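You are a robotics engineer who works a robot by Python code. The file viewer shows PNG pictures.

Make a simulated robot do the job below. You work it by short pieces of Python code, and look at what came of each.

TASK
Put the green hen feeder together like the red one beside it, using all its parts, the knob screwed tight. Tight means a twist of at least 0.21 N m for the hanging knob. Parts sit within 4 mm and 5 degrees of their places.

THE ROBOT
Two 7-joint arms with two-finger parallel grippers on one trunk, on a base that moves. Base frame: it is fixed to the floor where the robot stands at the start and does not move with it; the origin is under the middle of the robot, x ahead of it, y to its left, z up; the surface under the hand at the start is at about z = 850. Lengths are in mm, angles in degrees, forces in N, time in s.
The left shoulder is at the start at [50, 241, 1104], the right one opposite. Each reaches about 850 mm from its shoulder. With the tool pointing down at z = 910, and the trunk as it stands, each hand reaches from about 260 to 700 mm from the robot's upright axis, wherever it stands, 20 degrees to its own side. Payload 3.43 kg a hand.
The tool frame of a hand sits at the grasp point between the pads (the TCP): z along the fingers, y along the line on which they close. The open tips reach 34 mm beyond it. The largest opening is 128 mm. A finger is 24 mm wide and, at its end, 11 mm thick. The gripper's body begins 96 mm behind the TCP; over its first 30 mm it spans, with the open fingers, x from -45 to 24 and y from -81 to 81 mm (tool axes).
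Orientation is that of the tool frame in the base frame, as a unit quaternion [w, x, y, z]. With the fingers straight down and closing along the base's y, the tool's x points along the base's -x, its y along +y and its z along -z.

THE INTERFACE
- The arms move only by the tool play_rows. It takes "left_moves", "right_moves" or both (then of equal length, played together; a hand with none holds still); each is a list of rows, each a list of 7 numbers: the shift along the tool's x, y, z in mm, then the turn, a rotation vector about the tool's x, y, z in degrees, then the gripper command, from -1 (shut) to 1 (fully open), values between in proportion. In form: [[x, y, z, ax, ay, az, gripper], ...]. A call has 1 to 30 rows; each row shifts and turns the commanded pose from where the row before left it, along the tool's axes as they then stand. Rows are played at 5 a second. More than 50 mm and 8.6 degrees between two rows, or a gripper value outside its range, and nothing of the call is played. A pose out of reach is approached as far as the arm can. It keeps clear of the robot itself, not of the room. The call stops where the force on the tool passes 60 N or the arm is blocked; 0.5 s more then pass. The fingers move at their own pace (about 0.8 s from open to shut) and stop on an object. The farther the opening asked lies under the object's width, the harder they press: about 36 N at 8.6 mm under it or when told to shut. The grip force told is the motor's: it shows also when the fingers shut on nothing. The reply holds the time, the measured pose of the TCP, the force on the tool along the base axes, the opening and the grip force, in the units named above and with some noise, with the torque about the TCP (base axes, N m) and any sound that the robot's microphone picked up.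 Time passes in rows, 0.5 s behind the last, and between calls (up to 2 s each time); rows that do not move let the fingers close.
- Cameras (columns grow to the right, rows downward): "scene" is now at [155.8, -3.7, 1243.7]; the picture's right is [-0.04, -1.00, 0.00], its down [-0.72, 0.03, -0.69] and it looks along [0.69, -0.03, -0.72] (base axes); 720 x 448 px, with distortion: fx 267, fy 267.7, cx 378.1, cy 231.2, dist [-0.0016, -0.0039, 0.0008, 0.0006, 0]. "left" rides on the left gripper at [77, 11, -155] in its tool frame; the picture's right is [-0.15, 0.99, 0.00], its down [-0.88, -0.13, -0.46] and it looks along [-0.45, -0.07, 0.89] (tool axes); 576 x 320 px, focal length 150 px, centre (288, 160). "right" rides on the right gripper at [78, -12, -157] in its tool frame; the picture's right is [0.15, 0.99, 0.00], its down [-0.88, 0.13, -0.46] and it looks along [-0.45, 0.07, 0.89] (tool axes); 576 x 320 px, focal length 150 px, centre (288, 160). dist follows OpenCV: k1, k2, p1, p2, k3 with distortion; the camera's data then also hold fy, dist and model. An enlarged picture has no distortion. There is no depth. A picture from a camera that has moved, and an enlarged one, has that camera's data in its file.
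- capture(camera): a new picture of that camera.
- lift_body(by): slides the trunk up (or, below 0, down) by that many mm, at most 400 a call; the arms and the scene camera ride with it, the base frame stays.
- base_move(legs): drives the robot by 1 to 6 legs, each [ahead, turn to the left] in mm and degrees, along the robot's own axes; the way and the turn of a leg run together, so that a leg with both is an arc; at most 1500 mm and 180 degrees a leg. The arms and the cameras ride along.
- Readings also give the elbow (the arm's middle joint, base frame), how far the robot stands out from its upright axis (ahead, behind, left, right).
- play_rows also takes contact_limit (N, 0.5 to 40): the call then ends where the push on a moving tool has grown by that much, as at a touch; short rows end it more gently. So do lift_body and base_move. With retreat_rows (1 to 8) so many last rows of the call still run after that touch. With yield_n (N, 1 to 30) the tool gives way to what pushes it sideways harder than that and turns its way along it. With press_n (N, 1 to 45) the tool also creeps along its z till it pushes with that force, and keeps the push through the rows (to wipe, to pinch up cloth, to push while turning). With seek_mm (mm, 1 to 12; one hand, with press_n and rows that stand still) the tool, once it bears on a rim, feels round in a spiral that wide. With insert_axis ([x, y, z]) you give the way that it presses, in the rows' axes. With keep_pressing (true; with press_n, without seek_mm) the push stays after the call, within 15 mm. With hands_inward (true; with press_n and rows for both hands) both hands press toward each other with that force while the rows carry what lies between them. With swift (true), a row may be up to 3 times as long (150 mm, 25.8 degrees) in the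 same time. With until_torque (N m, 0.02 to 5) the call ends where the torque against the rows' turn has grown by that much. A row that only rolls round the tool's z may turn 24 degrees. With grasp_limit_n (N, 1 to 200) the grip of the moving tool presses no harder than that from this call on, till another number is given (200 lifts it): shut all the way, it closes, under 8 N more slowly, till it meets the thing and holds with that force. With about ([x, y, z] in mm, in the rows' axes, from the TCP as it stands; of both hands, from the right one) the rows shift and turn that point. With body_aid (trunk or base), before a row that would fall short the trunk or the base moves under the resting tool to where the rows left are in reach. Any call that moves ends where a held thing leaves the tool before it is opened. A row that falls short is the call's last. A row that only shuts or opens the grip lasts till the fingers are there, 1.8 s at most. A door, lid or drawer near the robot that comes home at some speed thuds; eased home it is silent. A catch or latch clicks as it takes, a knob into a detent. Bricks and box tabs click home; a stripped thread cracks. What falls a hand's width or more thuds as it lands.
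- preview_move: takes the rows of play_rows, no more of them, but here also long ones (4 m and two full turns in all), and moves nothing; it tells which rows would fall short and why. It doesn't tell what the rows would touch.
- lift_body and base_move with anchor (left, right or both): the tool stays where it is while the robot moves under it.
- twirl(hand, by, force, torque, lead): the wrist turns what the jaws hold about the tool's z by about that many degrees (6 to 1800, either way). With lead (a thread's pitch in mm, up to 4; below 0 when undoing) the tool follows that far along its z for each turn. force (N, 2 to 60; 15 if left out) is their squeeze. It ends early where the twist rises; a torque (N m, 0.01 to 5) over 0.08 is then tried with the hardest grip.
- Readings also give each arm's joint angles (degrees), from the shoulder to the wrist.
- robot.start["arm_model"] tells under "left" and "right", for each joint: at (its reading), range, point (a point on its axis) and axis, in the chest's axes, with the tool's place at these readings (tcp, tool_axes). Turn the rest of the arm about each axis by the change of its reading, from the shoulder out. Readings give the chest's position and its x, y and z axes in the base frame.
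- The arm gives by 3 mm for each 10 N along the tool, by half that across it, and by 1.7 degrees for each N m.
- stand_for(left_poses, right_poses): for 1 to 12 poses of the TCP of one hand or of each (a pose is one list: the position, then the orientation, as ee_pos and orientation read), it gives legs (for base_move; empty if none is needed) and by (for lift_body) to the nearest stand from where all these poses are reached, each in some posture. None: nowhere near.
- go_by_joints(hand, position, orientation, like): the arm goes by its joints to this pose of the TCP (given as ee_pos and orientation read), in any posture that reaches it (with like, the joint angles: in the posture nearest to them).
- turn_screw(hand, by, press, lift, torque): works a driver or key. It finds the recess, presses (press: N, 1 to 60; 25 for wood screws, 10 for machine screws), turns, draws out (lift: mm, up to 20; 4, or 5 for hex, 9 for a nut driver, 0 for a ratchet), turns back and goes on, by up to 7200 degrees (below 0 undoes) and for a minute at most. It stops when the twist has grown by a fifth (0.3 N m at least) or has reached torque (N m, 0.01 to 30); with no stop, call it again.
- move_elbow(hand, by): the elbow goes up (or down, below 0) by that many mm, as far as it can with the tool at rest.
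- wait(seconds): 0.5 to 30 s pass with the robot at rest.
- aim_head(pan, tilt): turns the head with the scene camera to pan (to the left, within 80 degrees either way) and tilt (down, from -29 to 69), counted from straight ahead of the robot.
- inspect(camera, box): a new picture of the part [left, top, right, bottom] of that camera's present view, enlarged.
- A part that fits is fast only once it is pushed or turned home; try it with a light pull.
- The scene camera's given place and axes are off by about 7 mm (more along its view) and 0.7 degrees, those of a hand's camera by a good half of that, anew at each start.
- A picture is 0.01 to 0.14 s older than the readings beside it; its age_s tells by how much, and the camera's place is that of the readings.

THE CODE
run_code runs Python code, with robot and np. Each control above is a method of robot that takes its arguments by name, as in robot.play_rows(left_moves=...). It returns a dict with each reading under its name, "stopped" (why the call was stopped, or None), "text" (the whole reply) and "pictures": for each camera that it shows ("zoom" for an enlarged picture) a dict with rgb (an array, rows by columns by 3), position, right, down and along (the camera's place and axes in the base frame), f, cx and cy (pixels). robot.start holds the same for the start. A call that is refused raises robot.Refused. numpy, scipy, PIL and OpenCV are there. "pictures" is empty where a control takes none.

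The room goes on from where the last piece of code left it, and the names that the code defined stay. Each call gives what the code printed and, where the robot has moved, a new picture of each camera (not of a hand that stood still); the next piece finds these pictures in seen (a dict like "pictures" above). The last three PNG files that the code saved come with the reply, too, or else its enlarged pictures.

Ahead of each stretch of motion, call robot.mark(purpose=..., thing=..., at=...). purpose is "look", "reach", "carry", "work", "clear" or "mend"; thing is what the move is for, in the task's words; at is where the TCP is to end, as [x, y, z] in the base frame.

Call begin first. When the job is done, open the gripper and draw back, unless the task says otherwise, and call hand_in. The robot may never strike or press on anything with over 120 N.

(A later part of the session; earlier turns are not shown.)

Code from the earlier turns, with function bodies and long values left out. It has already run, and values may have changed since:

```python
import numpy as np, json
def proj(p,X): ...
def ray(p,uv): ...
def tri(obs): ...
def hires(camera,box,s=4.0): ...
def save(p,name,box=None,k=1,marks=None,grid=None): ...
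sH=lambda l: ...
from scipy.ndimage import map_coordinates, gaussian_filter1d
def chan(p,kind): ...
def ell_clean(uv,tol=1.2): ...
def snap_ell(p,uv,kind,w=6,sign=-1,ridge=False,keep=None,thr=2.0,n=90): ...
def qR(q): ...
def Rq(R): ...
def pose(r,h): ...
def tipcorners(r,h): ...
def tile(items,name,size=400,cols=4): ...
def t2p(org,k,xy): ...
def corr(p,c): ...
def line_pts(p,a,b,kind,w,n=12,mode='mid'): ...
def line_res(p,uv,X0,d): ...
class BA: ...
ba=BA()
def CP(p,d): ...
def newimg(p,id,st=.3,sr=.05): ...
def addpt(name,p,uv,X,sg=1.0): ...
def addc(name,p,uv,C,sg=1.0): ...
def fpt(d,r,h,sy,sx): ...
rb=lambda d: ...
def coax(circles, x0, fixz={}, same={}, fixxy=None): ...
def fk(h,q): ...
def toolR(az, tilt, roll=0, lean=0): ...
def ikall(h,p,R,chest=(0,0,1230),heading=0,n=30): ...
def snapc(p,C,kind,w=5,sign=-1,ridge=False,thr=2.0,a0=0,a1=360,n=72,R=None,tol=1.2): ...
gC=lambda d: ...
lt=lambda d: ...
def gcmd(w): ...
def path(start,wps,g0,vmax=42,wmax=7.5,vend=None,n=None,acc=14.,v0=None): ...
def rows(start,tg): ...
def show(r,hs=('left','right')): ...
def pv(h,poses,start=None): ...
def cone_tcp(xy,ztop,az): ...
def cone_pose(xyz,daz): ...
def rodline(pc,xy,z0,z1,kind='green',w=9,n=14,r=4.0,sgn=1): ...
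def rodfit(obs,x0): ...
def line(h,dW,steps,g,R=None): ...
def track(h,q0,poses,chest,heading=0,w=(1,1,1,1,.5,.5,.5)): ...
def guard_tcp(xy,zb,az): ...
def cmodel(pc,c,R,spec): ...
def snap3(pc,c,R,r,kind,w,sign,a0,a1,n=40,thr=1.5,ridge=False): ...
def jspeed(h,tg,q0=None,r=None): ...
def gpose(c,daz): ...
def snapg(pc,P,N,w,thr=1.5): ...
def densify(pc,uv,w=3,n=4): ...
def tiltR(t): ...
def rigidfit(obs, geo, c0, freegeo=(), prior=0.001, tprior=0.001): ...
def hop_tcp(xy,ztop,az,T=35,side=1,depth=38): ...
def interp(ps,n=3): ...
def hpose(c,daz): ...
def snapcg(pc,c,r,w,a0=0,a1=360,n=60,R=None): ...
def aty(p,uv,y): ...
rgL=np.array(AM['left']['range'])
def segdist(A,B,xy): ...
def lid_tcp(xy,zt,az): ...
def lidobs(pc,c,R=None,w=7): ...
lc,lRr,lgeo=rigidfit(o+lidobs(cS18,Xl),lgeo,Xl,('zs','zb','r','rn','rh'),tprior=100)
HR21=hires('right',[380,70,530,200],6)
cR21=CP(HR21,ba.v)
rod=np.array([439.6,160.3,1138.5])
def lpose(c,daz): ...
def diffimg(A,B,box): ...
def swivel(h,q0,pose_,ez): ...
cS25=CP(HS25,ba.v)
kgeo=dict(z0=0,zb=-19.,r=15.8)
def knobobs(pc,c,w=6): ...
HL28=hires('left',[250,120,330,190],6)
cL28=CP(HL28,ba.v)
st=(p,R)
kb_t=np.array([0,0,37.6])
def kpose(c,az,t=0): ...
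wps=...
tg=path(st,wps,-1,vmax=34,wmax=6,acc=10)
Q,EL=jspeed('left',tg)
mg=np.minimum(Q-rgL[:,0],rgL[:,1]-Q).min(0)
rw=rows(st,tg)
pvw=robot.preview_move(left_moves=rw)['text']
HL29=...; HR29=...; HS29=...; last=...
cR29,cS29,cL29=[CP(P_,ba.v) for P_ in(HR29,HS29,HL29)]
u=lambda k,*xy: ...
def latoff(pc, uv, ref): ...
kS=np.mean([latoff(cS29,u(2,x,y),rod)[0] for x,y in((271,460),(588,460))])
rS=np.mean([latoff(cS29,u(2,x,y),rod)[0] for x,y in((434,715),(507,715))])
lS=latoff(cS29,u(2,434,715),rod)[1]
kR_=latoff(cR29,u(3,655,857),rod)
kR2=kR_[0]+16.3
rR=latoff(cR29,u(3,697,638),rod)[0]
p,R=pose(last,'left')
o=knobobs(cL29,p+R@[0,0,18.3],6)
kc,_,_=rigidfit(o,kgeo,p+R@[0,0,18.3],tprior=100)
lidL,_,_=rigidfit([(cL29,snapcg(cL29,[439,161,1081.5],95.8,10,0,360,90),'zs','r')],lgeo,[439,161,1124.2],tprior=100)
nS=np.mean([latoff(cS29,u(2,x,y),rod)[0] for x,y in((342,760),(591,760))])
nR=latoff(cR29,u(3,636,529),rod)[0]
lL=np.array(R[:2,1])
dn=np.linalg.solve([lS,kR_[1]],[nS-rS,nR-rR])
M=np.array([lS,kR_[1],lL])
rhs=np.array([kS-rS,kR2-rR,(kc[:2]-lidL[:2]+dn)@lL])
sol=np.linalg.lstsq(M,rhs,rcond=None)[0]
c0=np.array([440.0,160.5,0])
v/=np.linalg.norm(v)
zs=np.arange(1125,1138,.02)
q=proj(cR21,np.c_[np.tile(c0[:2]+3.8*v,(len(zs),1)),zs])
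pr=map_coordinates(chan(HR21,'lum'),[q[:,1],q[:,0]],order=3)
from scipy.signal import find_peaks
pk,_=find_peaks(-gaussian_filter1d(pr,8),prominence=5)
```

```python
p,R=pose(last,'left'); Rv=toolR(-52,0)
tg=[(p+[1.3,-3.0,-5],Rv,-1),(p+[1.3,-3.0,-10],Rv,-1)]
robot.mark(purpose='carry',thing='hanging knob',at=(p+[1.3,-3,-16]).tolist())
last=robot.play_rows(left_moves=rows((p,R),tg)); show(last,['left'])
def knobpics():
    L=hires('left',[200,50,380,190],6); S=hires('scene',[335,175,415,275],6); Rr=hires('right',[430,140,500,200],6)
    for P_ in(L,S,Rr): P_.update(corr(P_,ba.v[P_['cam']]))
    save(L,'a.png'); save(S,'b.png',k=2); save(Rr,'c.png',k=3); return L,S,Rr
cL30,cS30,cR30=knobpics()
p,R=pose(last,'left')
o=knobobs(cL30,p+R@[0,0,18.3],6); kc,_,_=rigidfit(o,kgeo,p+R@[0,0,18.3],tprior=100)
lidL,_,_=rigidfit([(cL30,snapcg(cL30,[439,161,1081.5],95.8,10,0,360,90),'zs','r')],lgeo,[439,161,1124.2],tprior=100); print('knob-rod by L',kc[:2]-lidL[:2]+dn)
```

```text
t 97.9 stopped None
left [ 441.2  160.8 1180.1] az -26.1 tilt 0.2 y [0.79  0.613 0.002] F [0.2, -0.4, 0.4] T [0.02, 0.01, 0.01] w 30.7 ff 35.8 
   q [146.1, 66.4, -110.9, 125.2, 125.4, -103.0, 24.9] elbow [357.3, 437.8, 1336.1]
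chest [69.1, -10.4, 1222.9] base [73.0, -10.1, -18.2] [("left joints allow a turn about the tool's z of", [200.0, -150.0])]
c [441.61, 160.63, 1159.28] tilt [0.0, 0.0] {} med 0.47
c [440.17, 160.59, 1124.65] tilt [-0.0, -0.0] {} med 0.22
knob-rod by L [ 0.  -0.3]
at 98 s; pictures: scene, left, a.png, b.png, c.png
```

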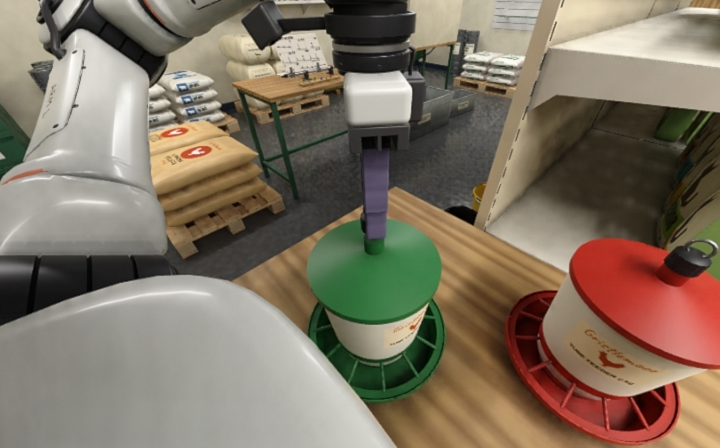

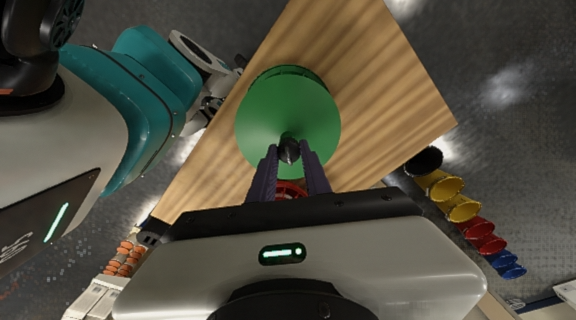

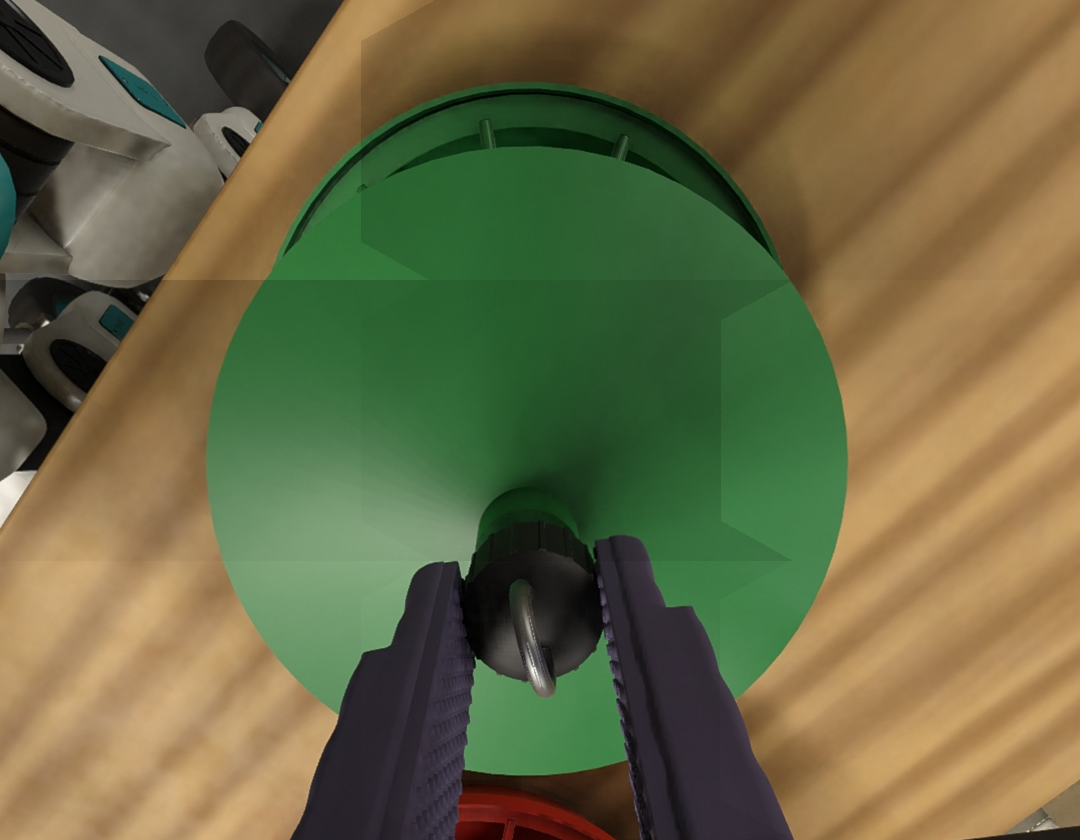

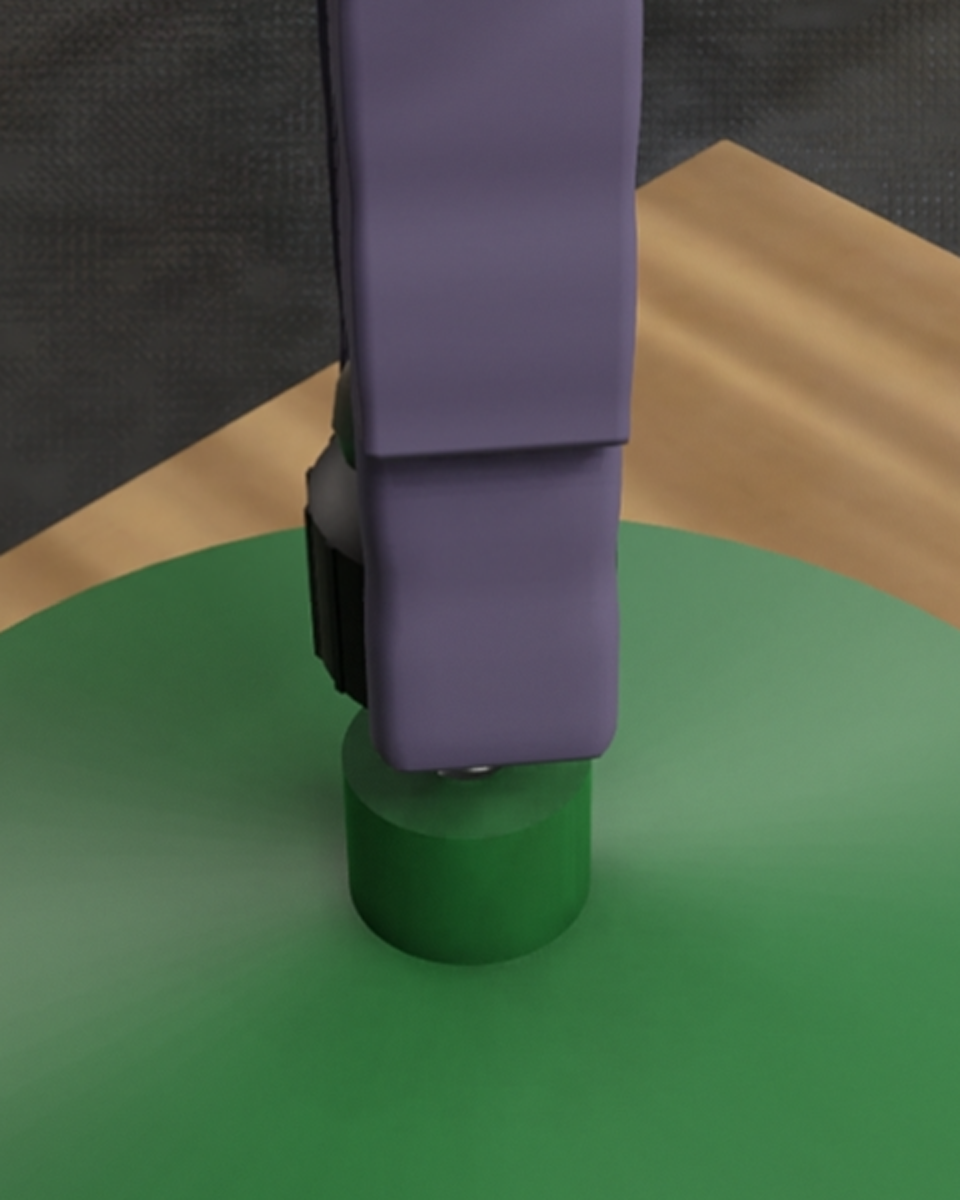

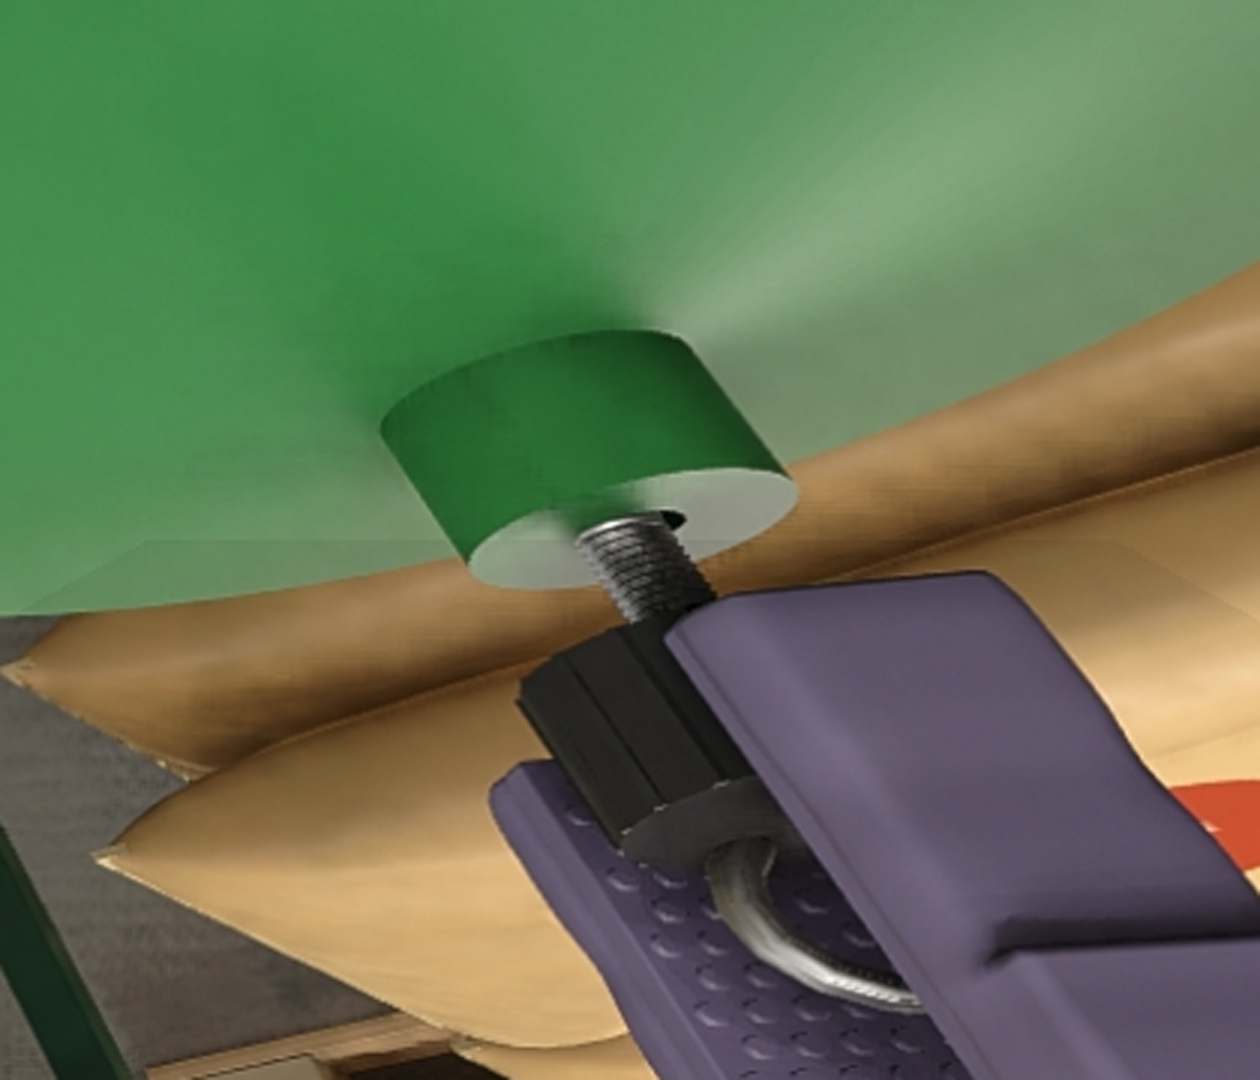

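```python
kS=np.mean([latoff(cS30,u(2,x,y),rod)[0] for x,y in((308,540),(619,540))]); nS=np.mean([latoff(cS30,u(2,x,y),rod)[0] for x,y in((343,770),(592,770))])
eS=kS-(nS-.53)
eR=latoff(cR30,u(3,568,775),rod)[0]+16.3-(latoff(cR30,u(3,634,528),rod)[0]-1.23)
sol=np.linalg.lstsq(M,np.array([eS,eR,(kc[:2]-lidL[:2]+dn)@lL]),rcond=None)[0]; print(eS,eR,sol)
p,R=pose(last,'left')
if np.linalg.norm(sol)<1.2:
    rw=line('left',[-sol[0]*.7,-sol[1]*.7,-1.5],[1],-1)+line('left',[0,0,-1],[1.5,1.5,1.5,1.5,1.5,1.5,1.5],-1)
    robot.mark(purpose='carry',thing='hanging knob',at=(p+[0,0,-7]).tolist())
    last=robot.play_rows(left_moves=rw,contact_limit=3); show(last,['left']); p,R=pose(last,'left'); print(p+R@kb_t)
    cL31,cS31,cR31=knobpics()
```

```text
0.4197794827298693 0.15893505493701432 [-0.2  0.2]
t 99.7 stopped None
left [ 440.7  159.9 1167.6] az 108.9 tilt 0.2 y [0.789 0.614 0.001] F [0.6, -0.6, 0.0] T [0.03, 0.0, -0.04] w 30.7 ff 35.7 
   q [144.8, 66.9, -111.3, 126.6, 124.1, -101.8, 25.2] elbow [362.5, 440.6, 1334.5]
chest [69.5, -10.4, 1222.9] base [73.0, -10.1, -18.2] [("left joints allow a turn about the tool's z of", [200.0, -150.0])]
[ 440.7  160.  1130. ]
at 100 s; pictures: scene, left, a.png, b.png, c.png
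```

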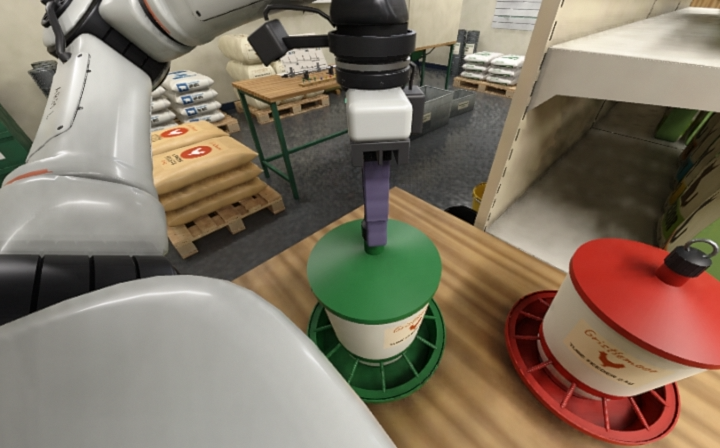

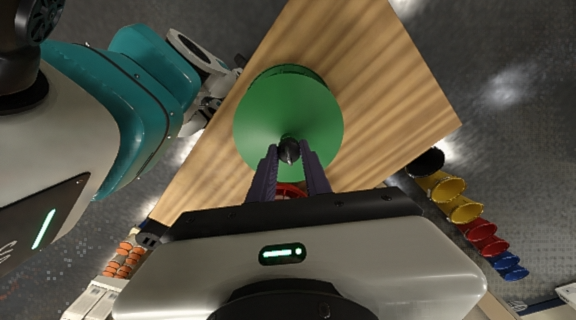

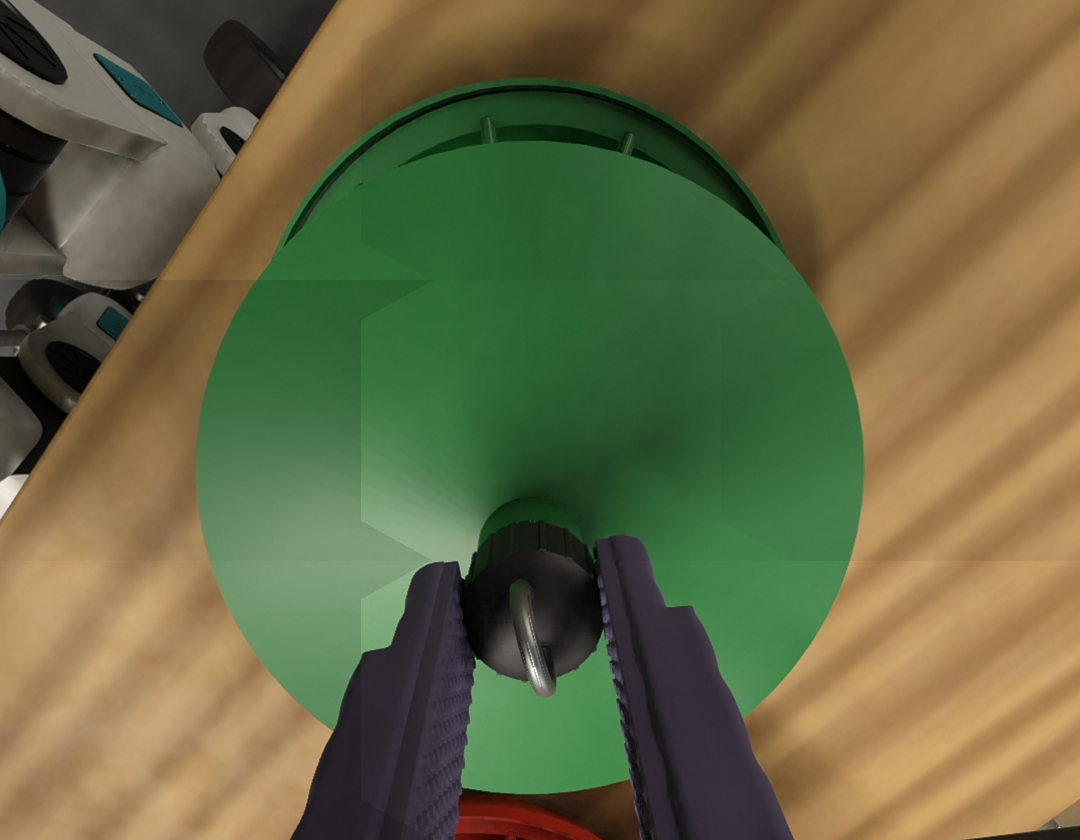

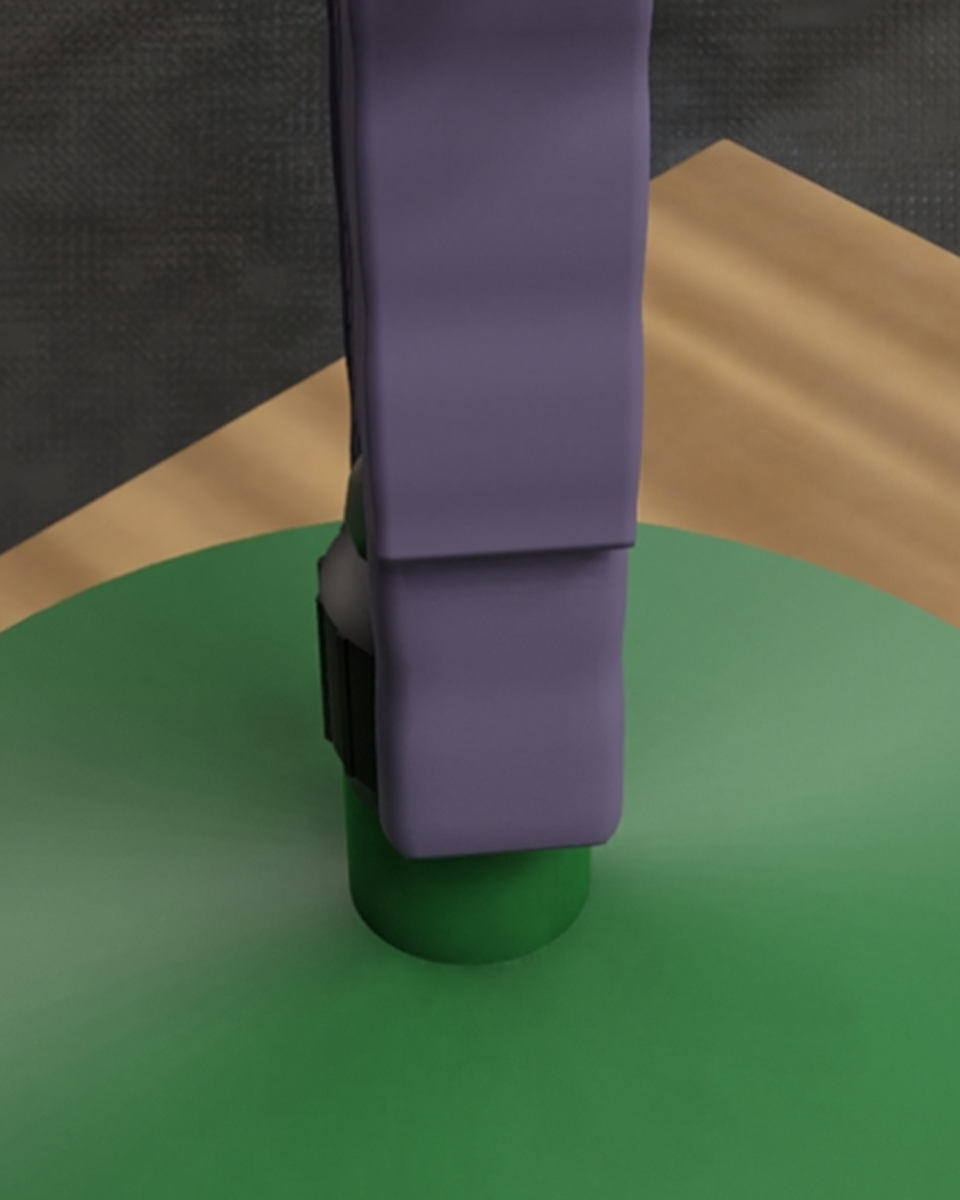

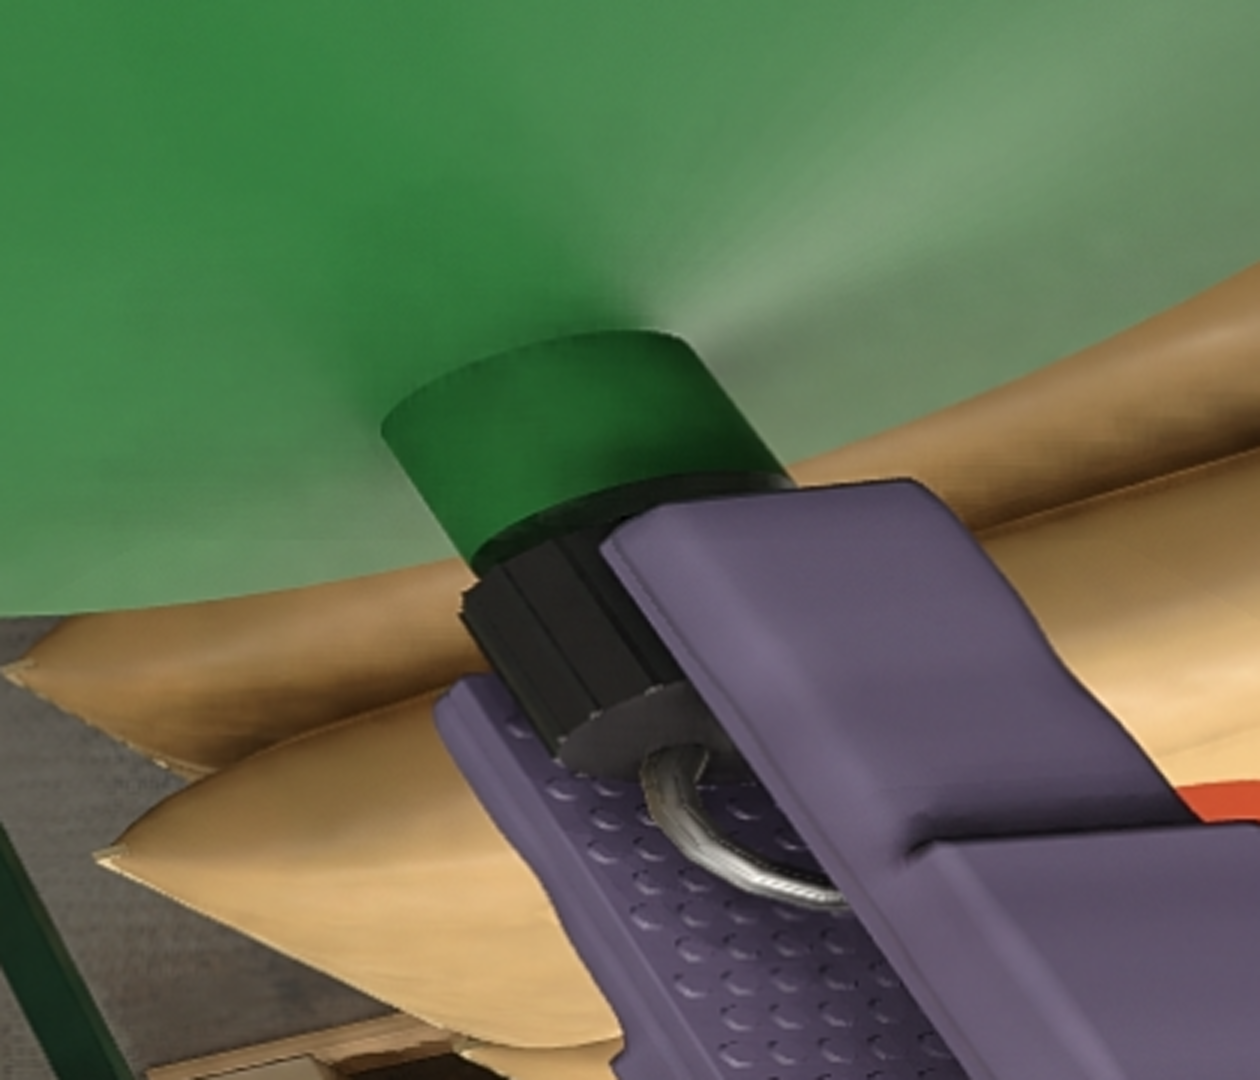

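```python
p,R=pose(last,'left')
robot.mark(purpose='carry',thing='hanging knob',at=(p+[0,0,-2]).tolist())
last=robot.play_rows(left_moves=line('left',[0,0,-1],[1]*7,-1),contact_limit=3); show(last,['left']); p,R=pose(last,'left'); print(p+R@kb_t); print(last['text'])
cL32,cS32,cR32=knobpics()
```

```text
t 100.7 stopped stopped in row 2 (left hand): the force on the tool changed by as much as was asked; the commanded pose now lies on the row's line, as far along as the tool got
left [ 440.7  159.9 1167.6] az 0.0 tilt 0.0 y [0.79  0.613 0.   ] F [1.3, 0.0, 0.6] T [0.06, 0.05, 0.0] w 30.7 ff 35.6 
   q [144.7, 67.0, -111.3, 126.6, 124.0, -101.8, 25.2] elbow [362.5, 440.6, 1334.5]
chest [69.2, -10.5, 1222.9] base [73.0, -10.1, -18.2] [("left joints allow a turn about the tool's z of", [200.0, -150.0]), ('stopped in row 2 (left hand)', "the force on the tool changed by as much as was asked; the commanded pose now lies on the row's line, as far along as the tool got")]
[ 440.7  159.9 1130. ]
t: 100.7
left_ee_pos: [440.7, 159.9, 1167.6]
left_orientation: [0.0, 0.44, 0.898, 0.0]
left_contact_force: [1.3, 0.0, 0.6]
left_torque: [0.06, 0.05, 0.0]
left_grip_width: 30.7
left_finger_force: 35.6
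left_joint angles: [144.7, 67.0, -111.3, 126.6, 124.0, -101.8, 25.2]
left_elbow: [362.5, 440.6, 1334.5]
right_ee_pos: [420.9, -238.6, 1214.2]
right_orientation: [0.241, -0.083, 0.967, 0.021]
right_contact_force: [0.1, 0.4, -0.2]
right_torque: [0.02, 0.0, 0.05]
right_grip_width: 50.1
right_finger_force: 0.2
right_joint angles: [127.0, 45.0, -89.1, 121.0, -75.0, 81.3, -128.8]
right_elbow: [155.4, -504.7, 1363.4]
left joints allow a turn about the tool's z of: [200.0, -150.0]
trunk travel left (down, up): [-394.0, 7.0]
robot x, y, heading: [73.0, -10.1, -18.2]
stands out: [445.0, 280.0, 585.0, 505.0]
chest position: [69.2, -10.5, 1222.9]
chest axes: [[0.9502, -0.3116, -0.0001], [0.3116, 0.9502, 0.0], [0.0001, 0.0, 1.0]]
head pan, tilt: [50.1, 42.1]
stopped in row 2 (left hand): the force on the tool changed by as much as was asked; the commanded pose now lies on the row's line, as far along as the tool got
at 101 s; pictures: scene, a.png, b.png, c.png
```

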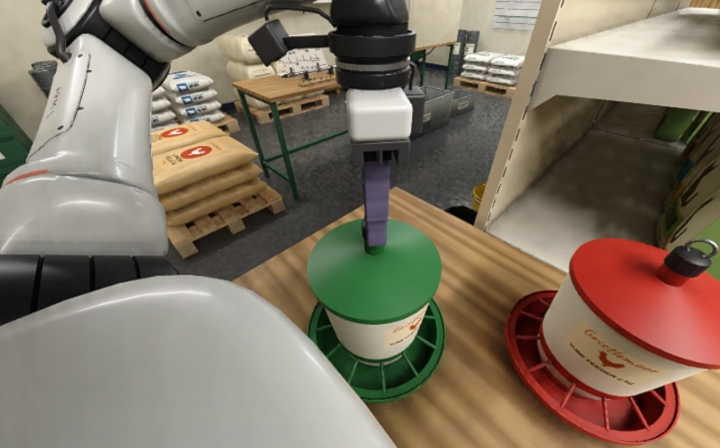

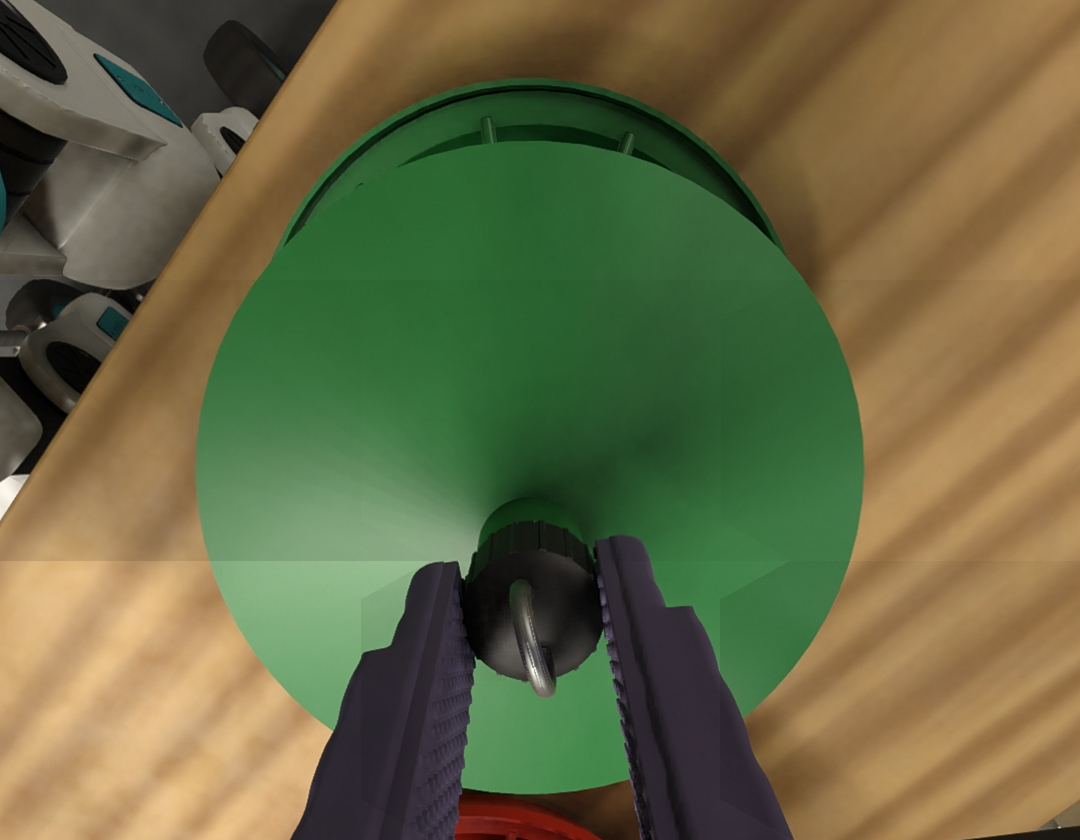

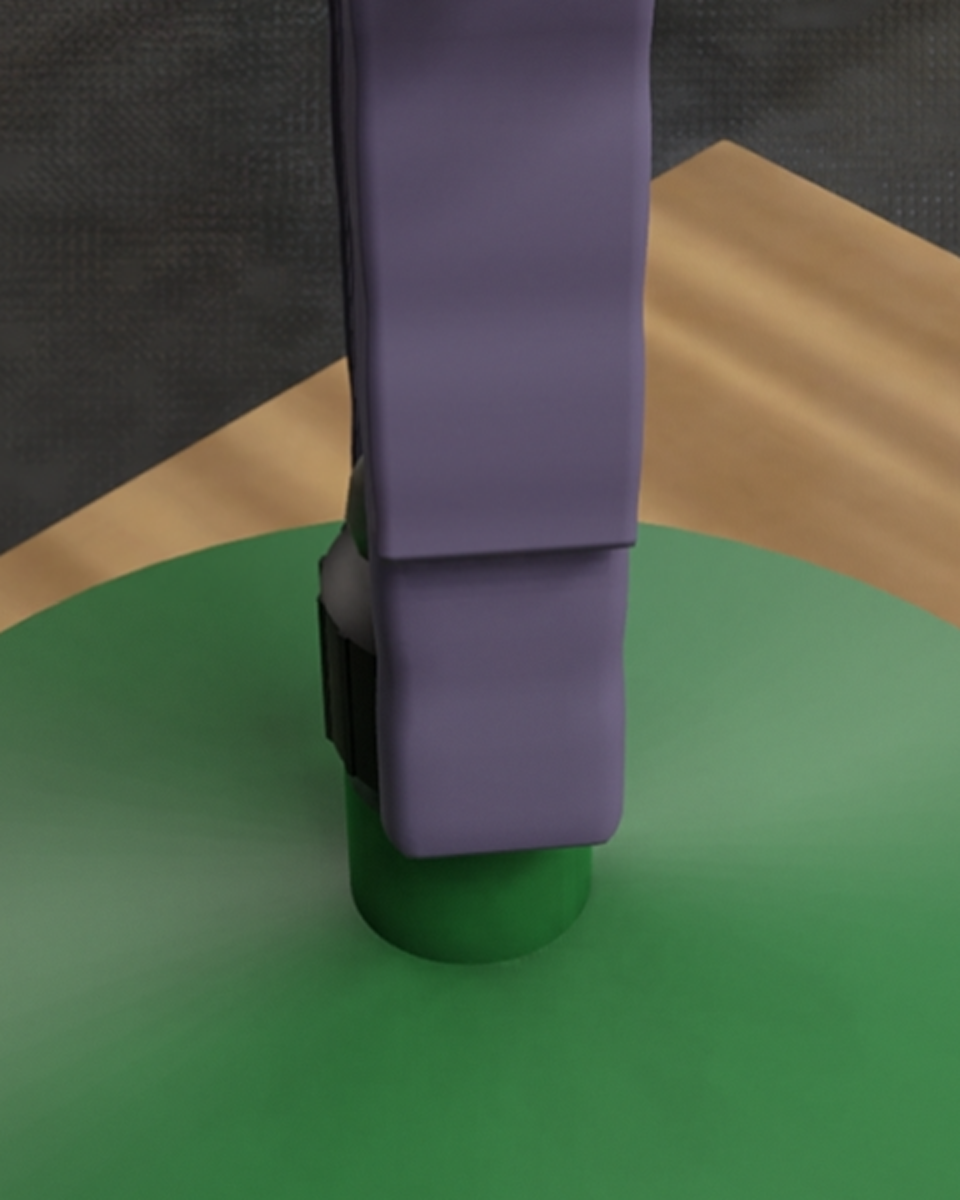

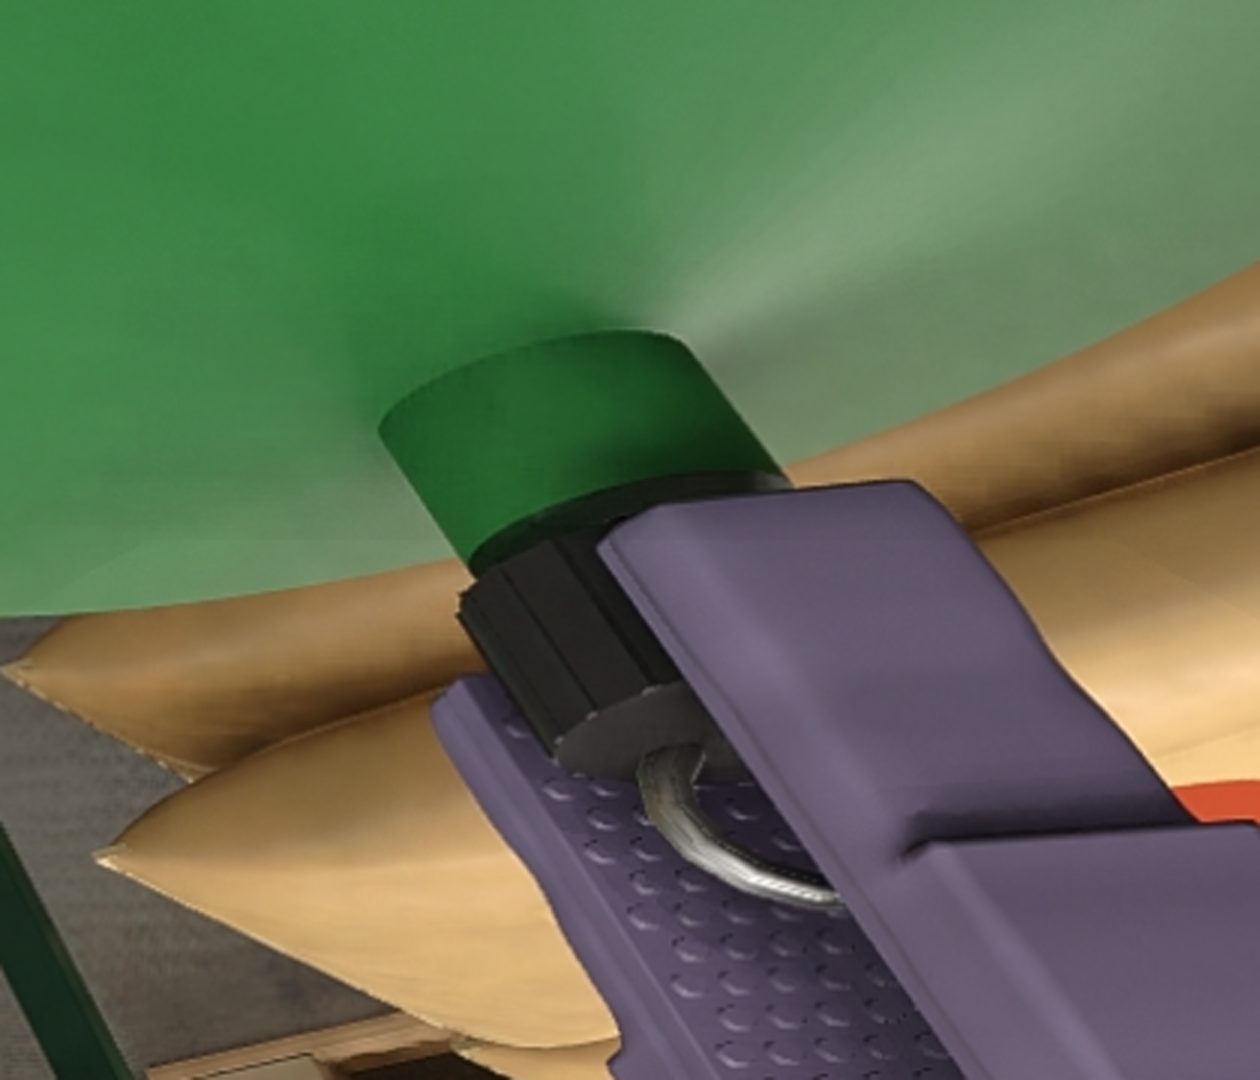

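```python
REF=hires('scene',[295,200,455,410],5); REF.update(corr(REF,ba.v['scene']))
p,R=pose(last,'left')
robot.mark(purpose='work',thing='hanging knob',at=(p+[0,0,-5]).tolist())
last=robot.twirl(hand='left',by=1260,lead=1.25,torque=0.08); print(last['text'])
cL33,cS33,cR33=knobpics()
NOW=hires('scene',[295,200,455,410],5); save(np.hstack([REF['rgb'],NOW['rgb']]),'a.png')
```

```text
t: 163.2
left_ee_pos: [442.1, 158.6, 1166.8]
left_orientation: [0.002, 0.814, -0.581, -0.006]
left_contact_force: [-0.1, -0.3, 0.3]
left_mean force: [-0.13, -0.41, -0.15]
left_torque: [-0.02, 0.02, 0.01]
left_grip_width: 47.6
left_finger_force: 0.0
left_joint angles: [105.7, 66.5, -67.5, 125.9, 119.6, -115.2, -165.4]
left_elbow: [402.3, 424.5, 1264.5]
right_ee_pos: [420.8, -238.5, 1214.2]
right_orientation: [0.241, -0.083, 0.967, 0.021]
right_contact_force: [-0.1, -0.4, 0.2]
right_mean force: [-0.1, -0.18, -0.06]
right_torque: [-0.01, 0.04, 0.0]
right_grip_width: 50.1
right_finger_force: 0.1
right_joint angles: [127.1, 44.9, -89.0, 120.8, -74.9, 81.4, -128.9]
right_elbow: [155.7, -508.4, 1365.1]
trunk travel left (down, up): [-396.0, 5.0]
robot x, y, heading: [73.0, -10.1, -18.2]
stands out: [445.0, 280.0, 585.0, 505.0]
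chest position: [70.4, -11.0, 1221.4]
chest axes: [[0.9502, -0.3116, 0.0], [0.3116, 0.9502, 0.0], [0.0, 0.0, 1.0]]
head pan, tilt: [50.1, 42.1]
fingers rolled: 576.0
strokes: 10
at 163 s; pictures: scene, left, b.png, c.png, a.png
```

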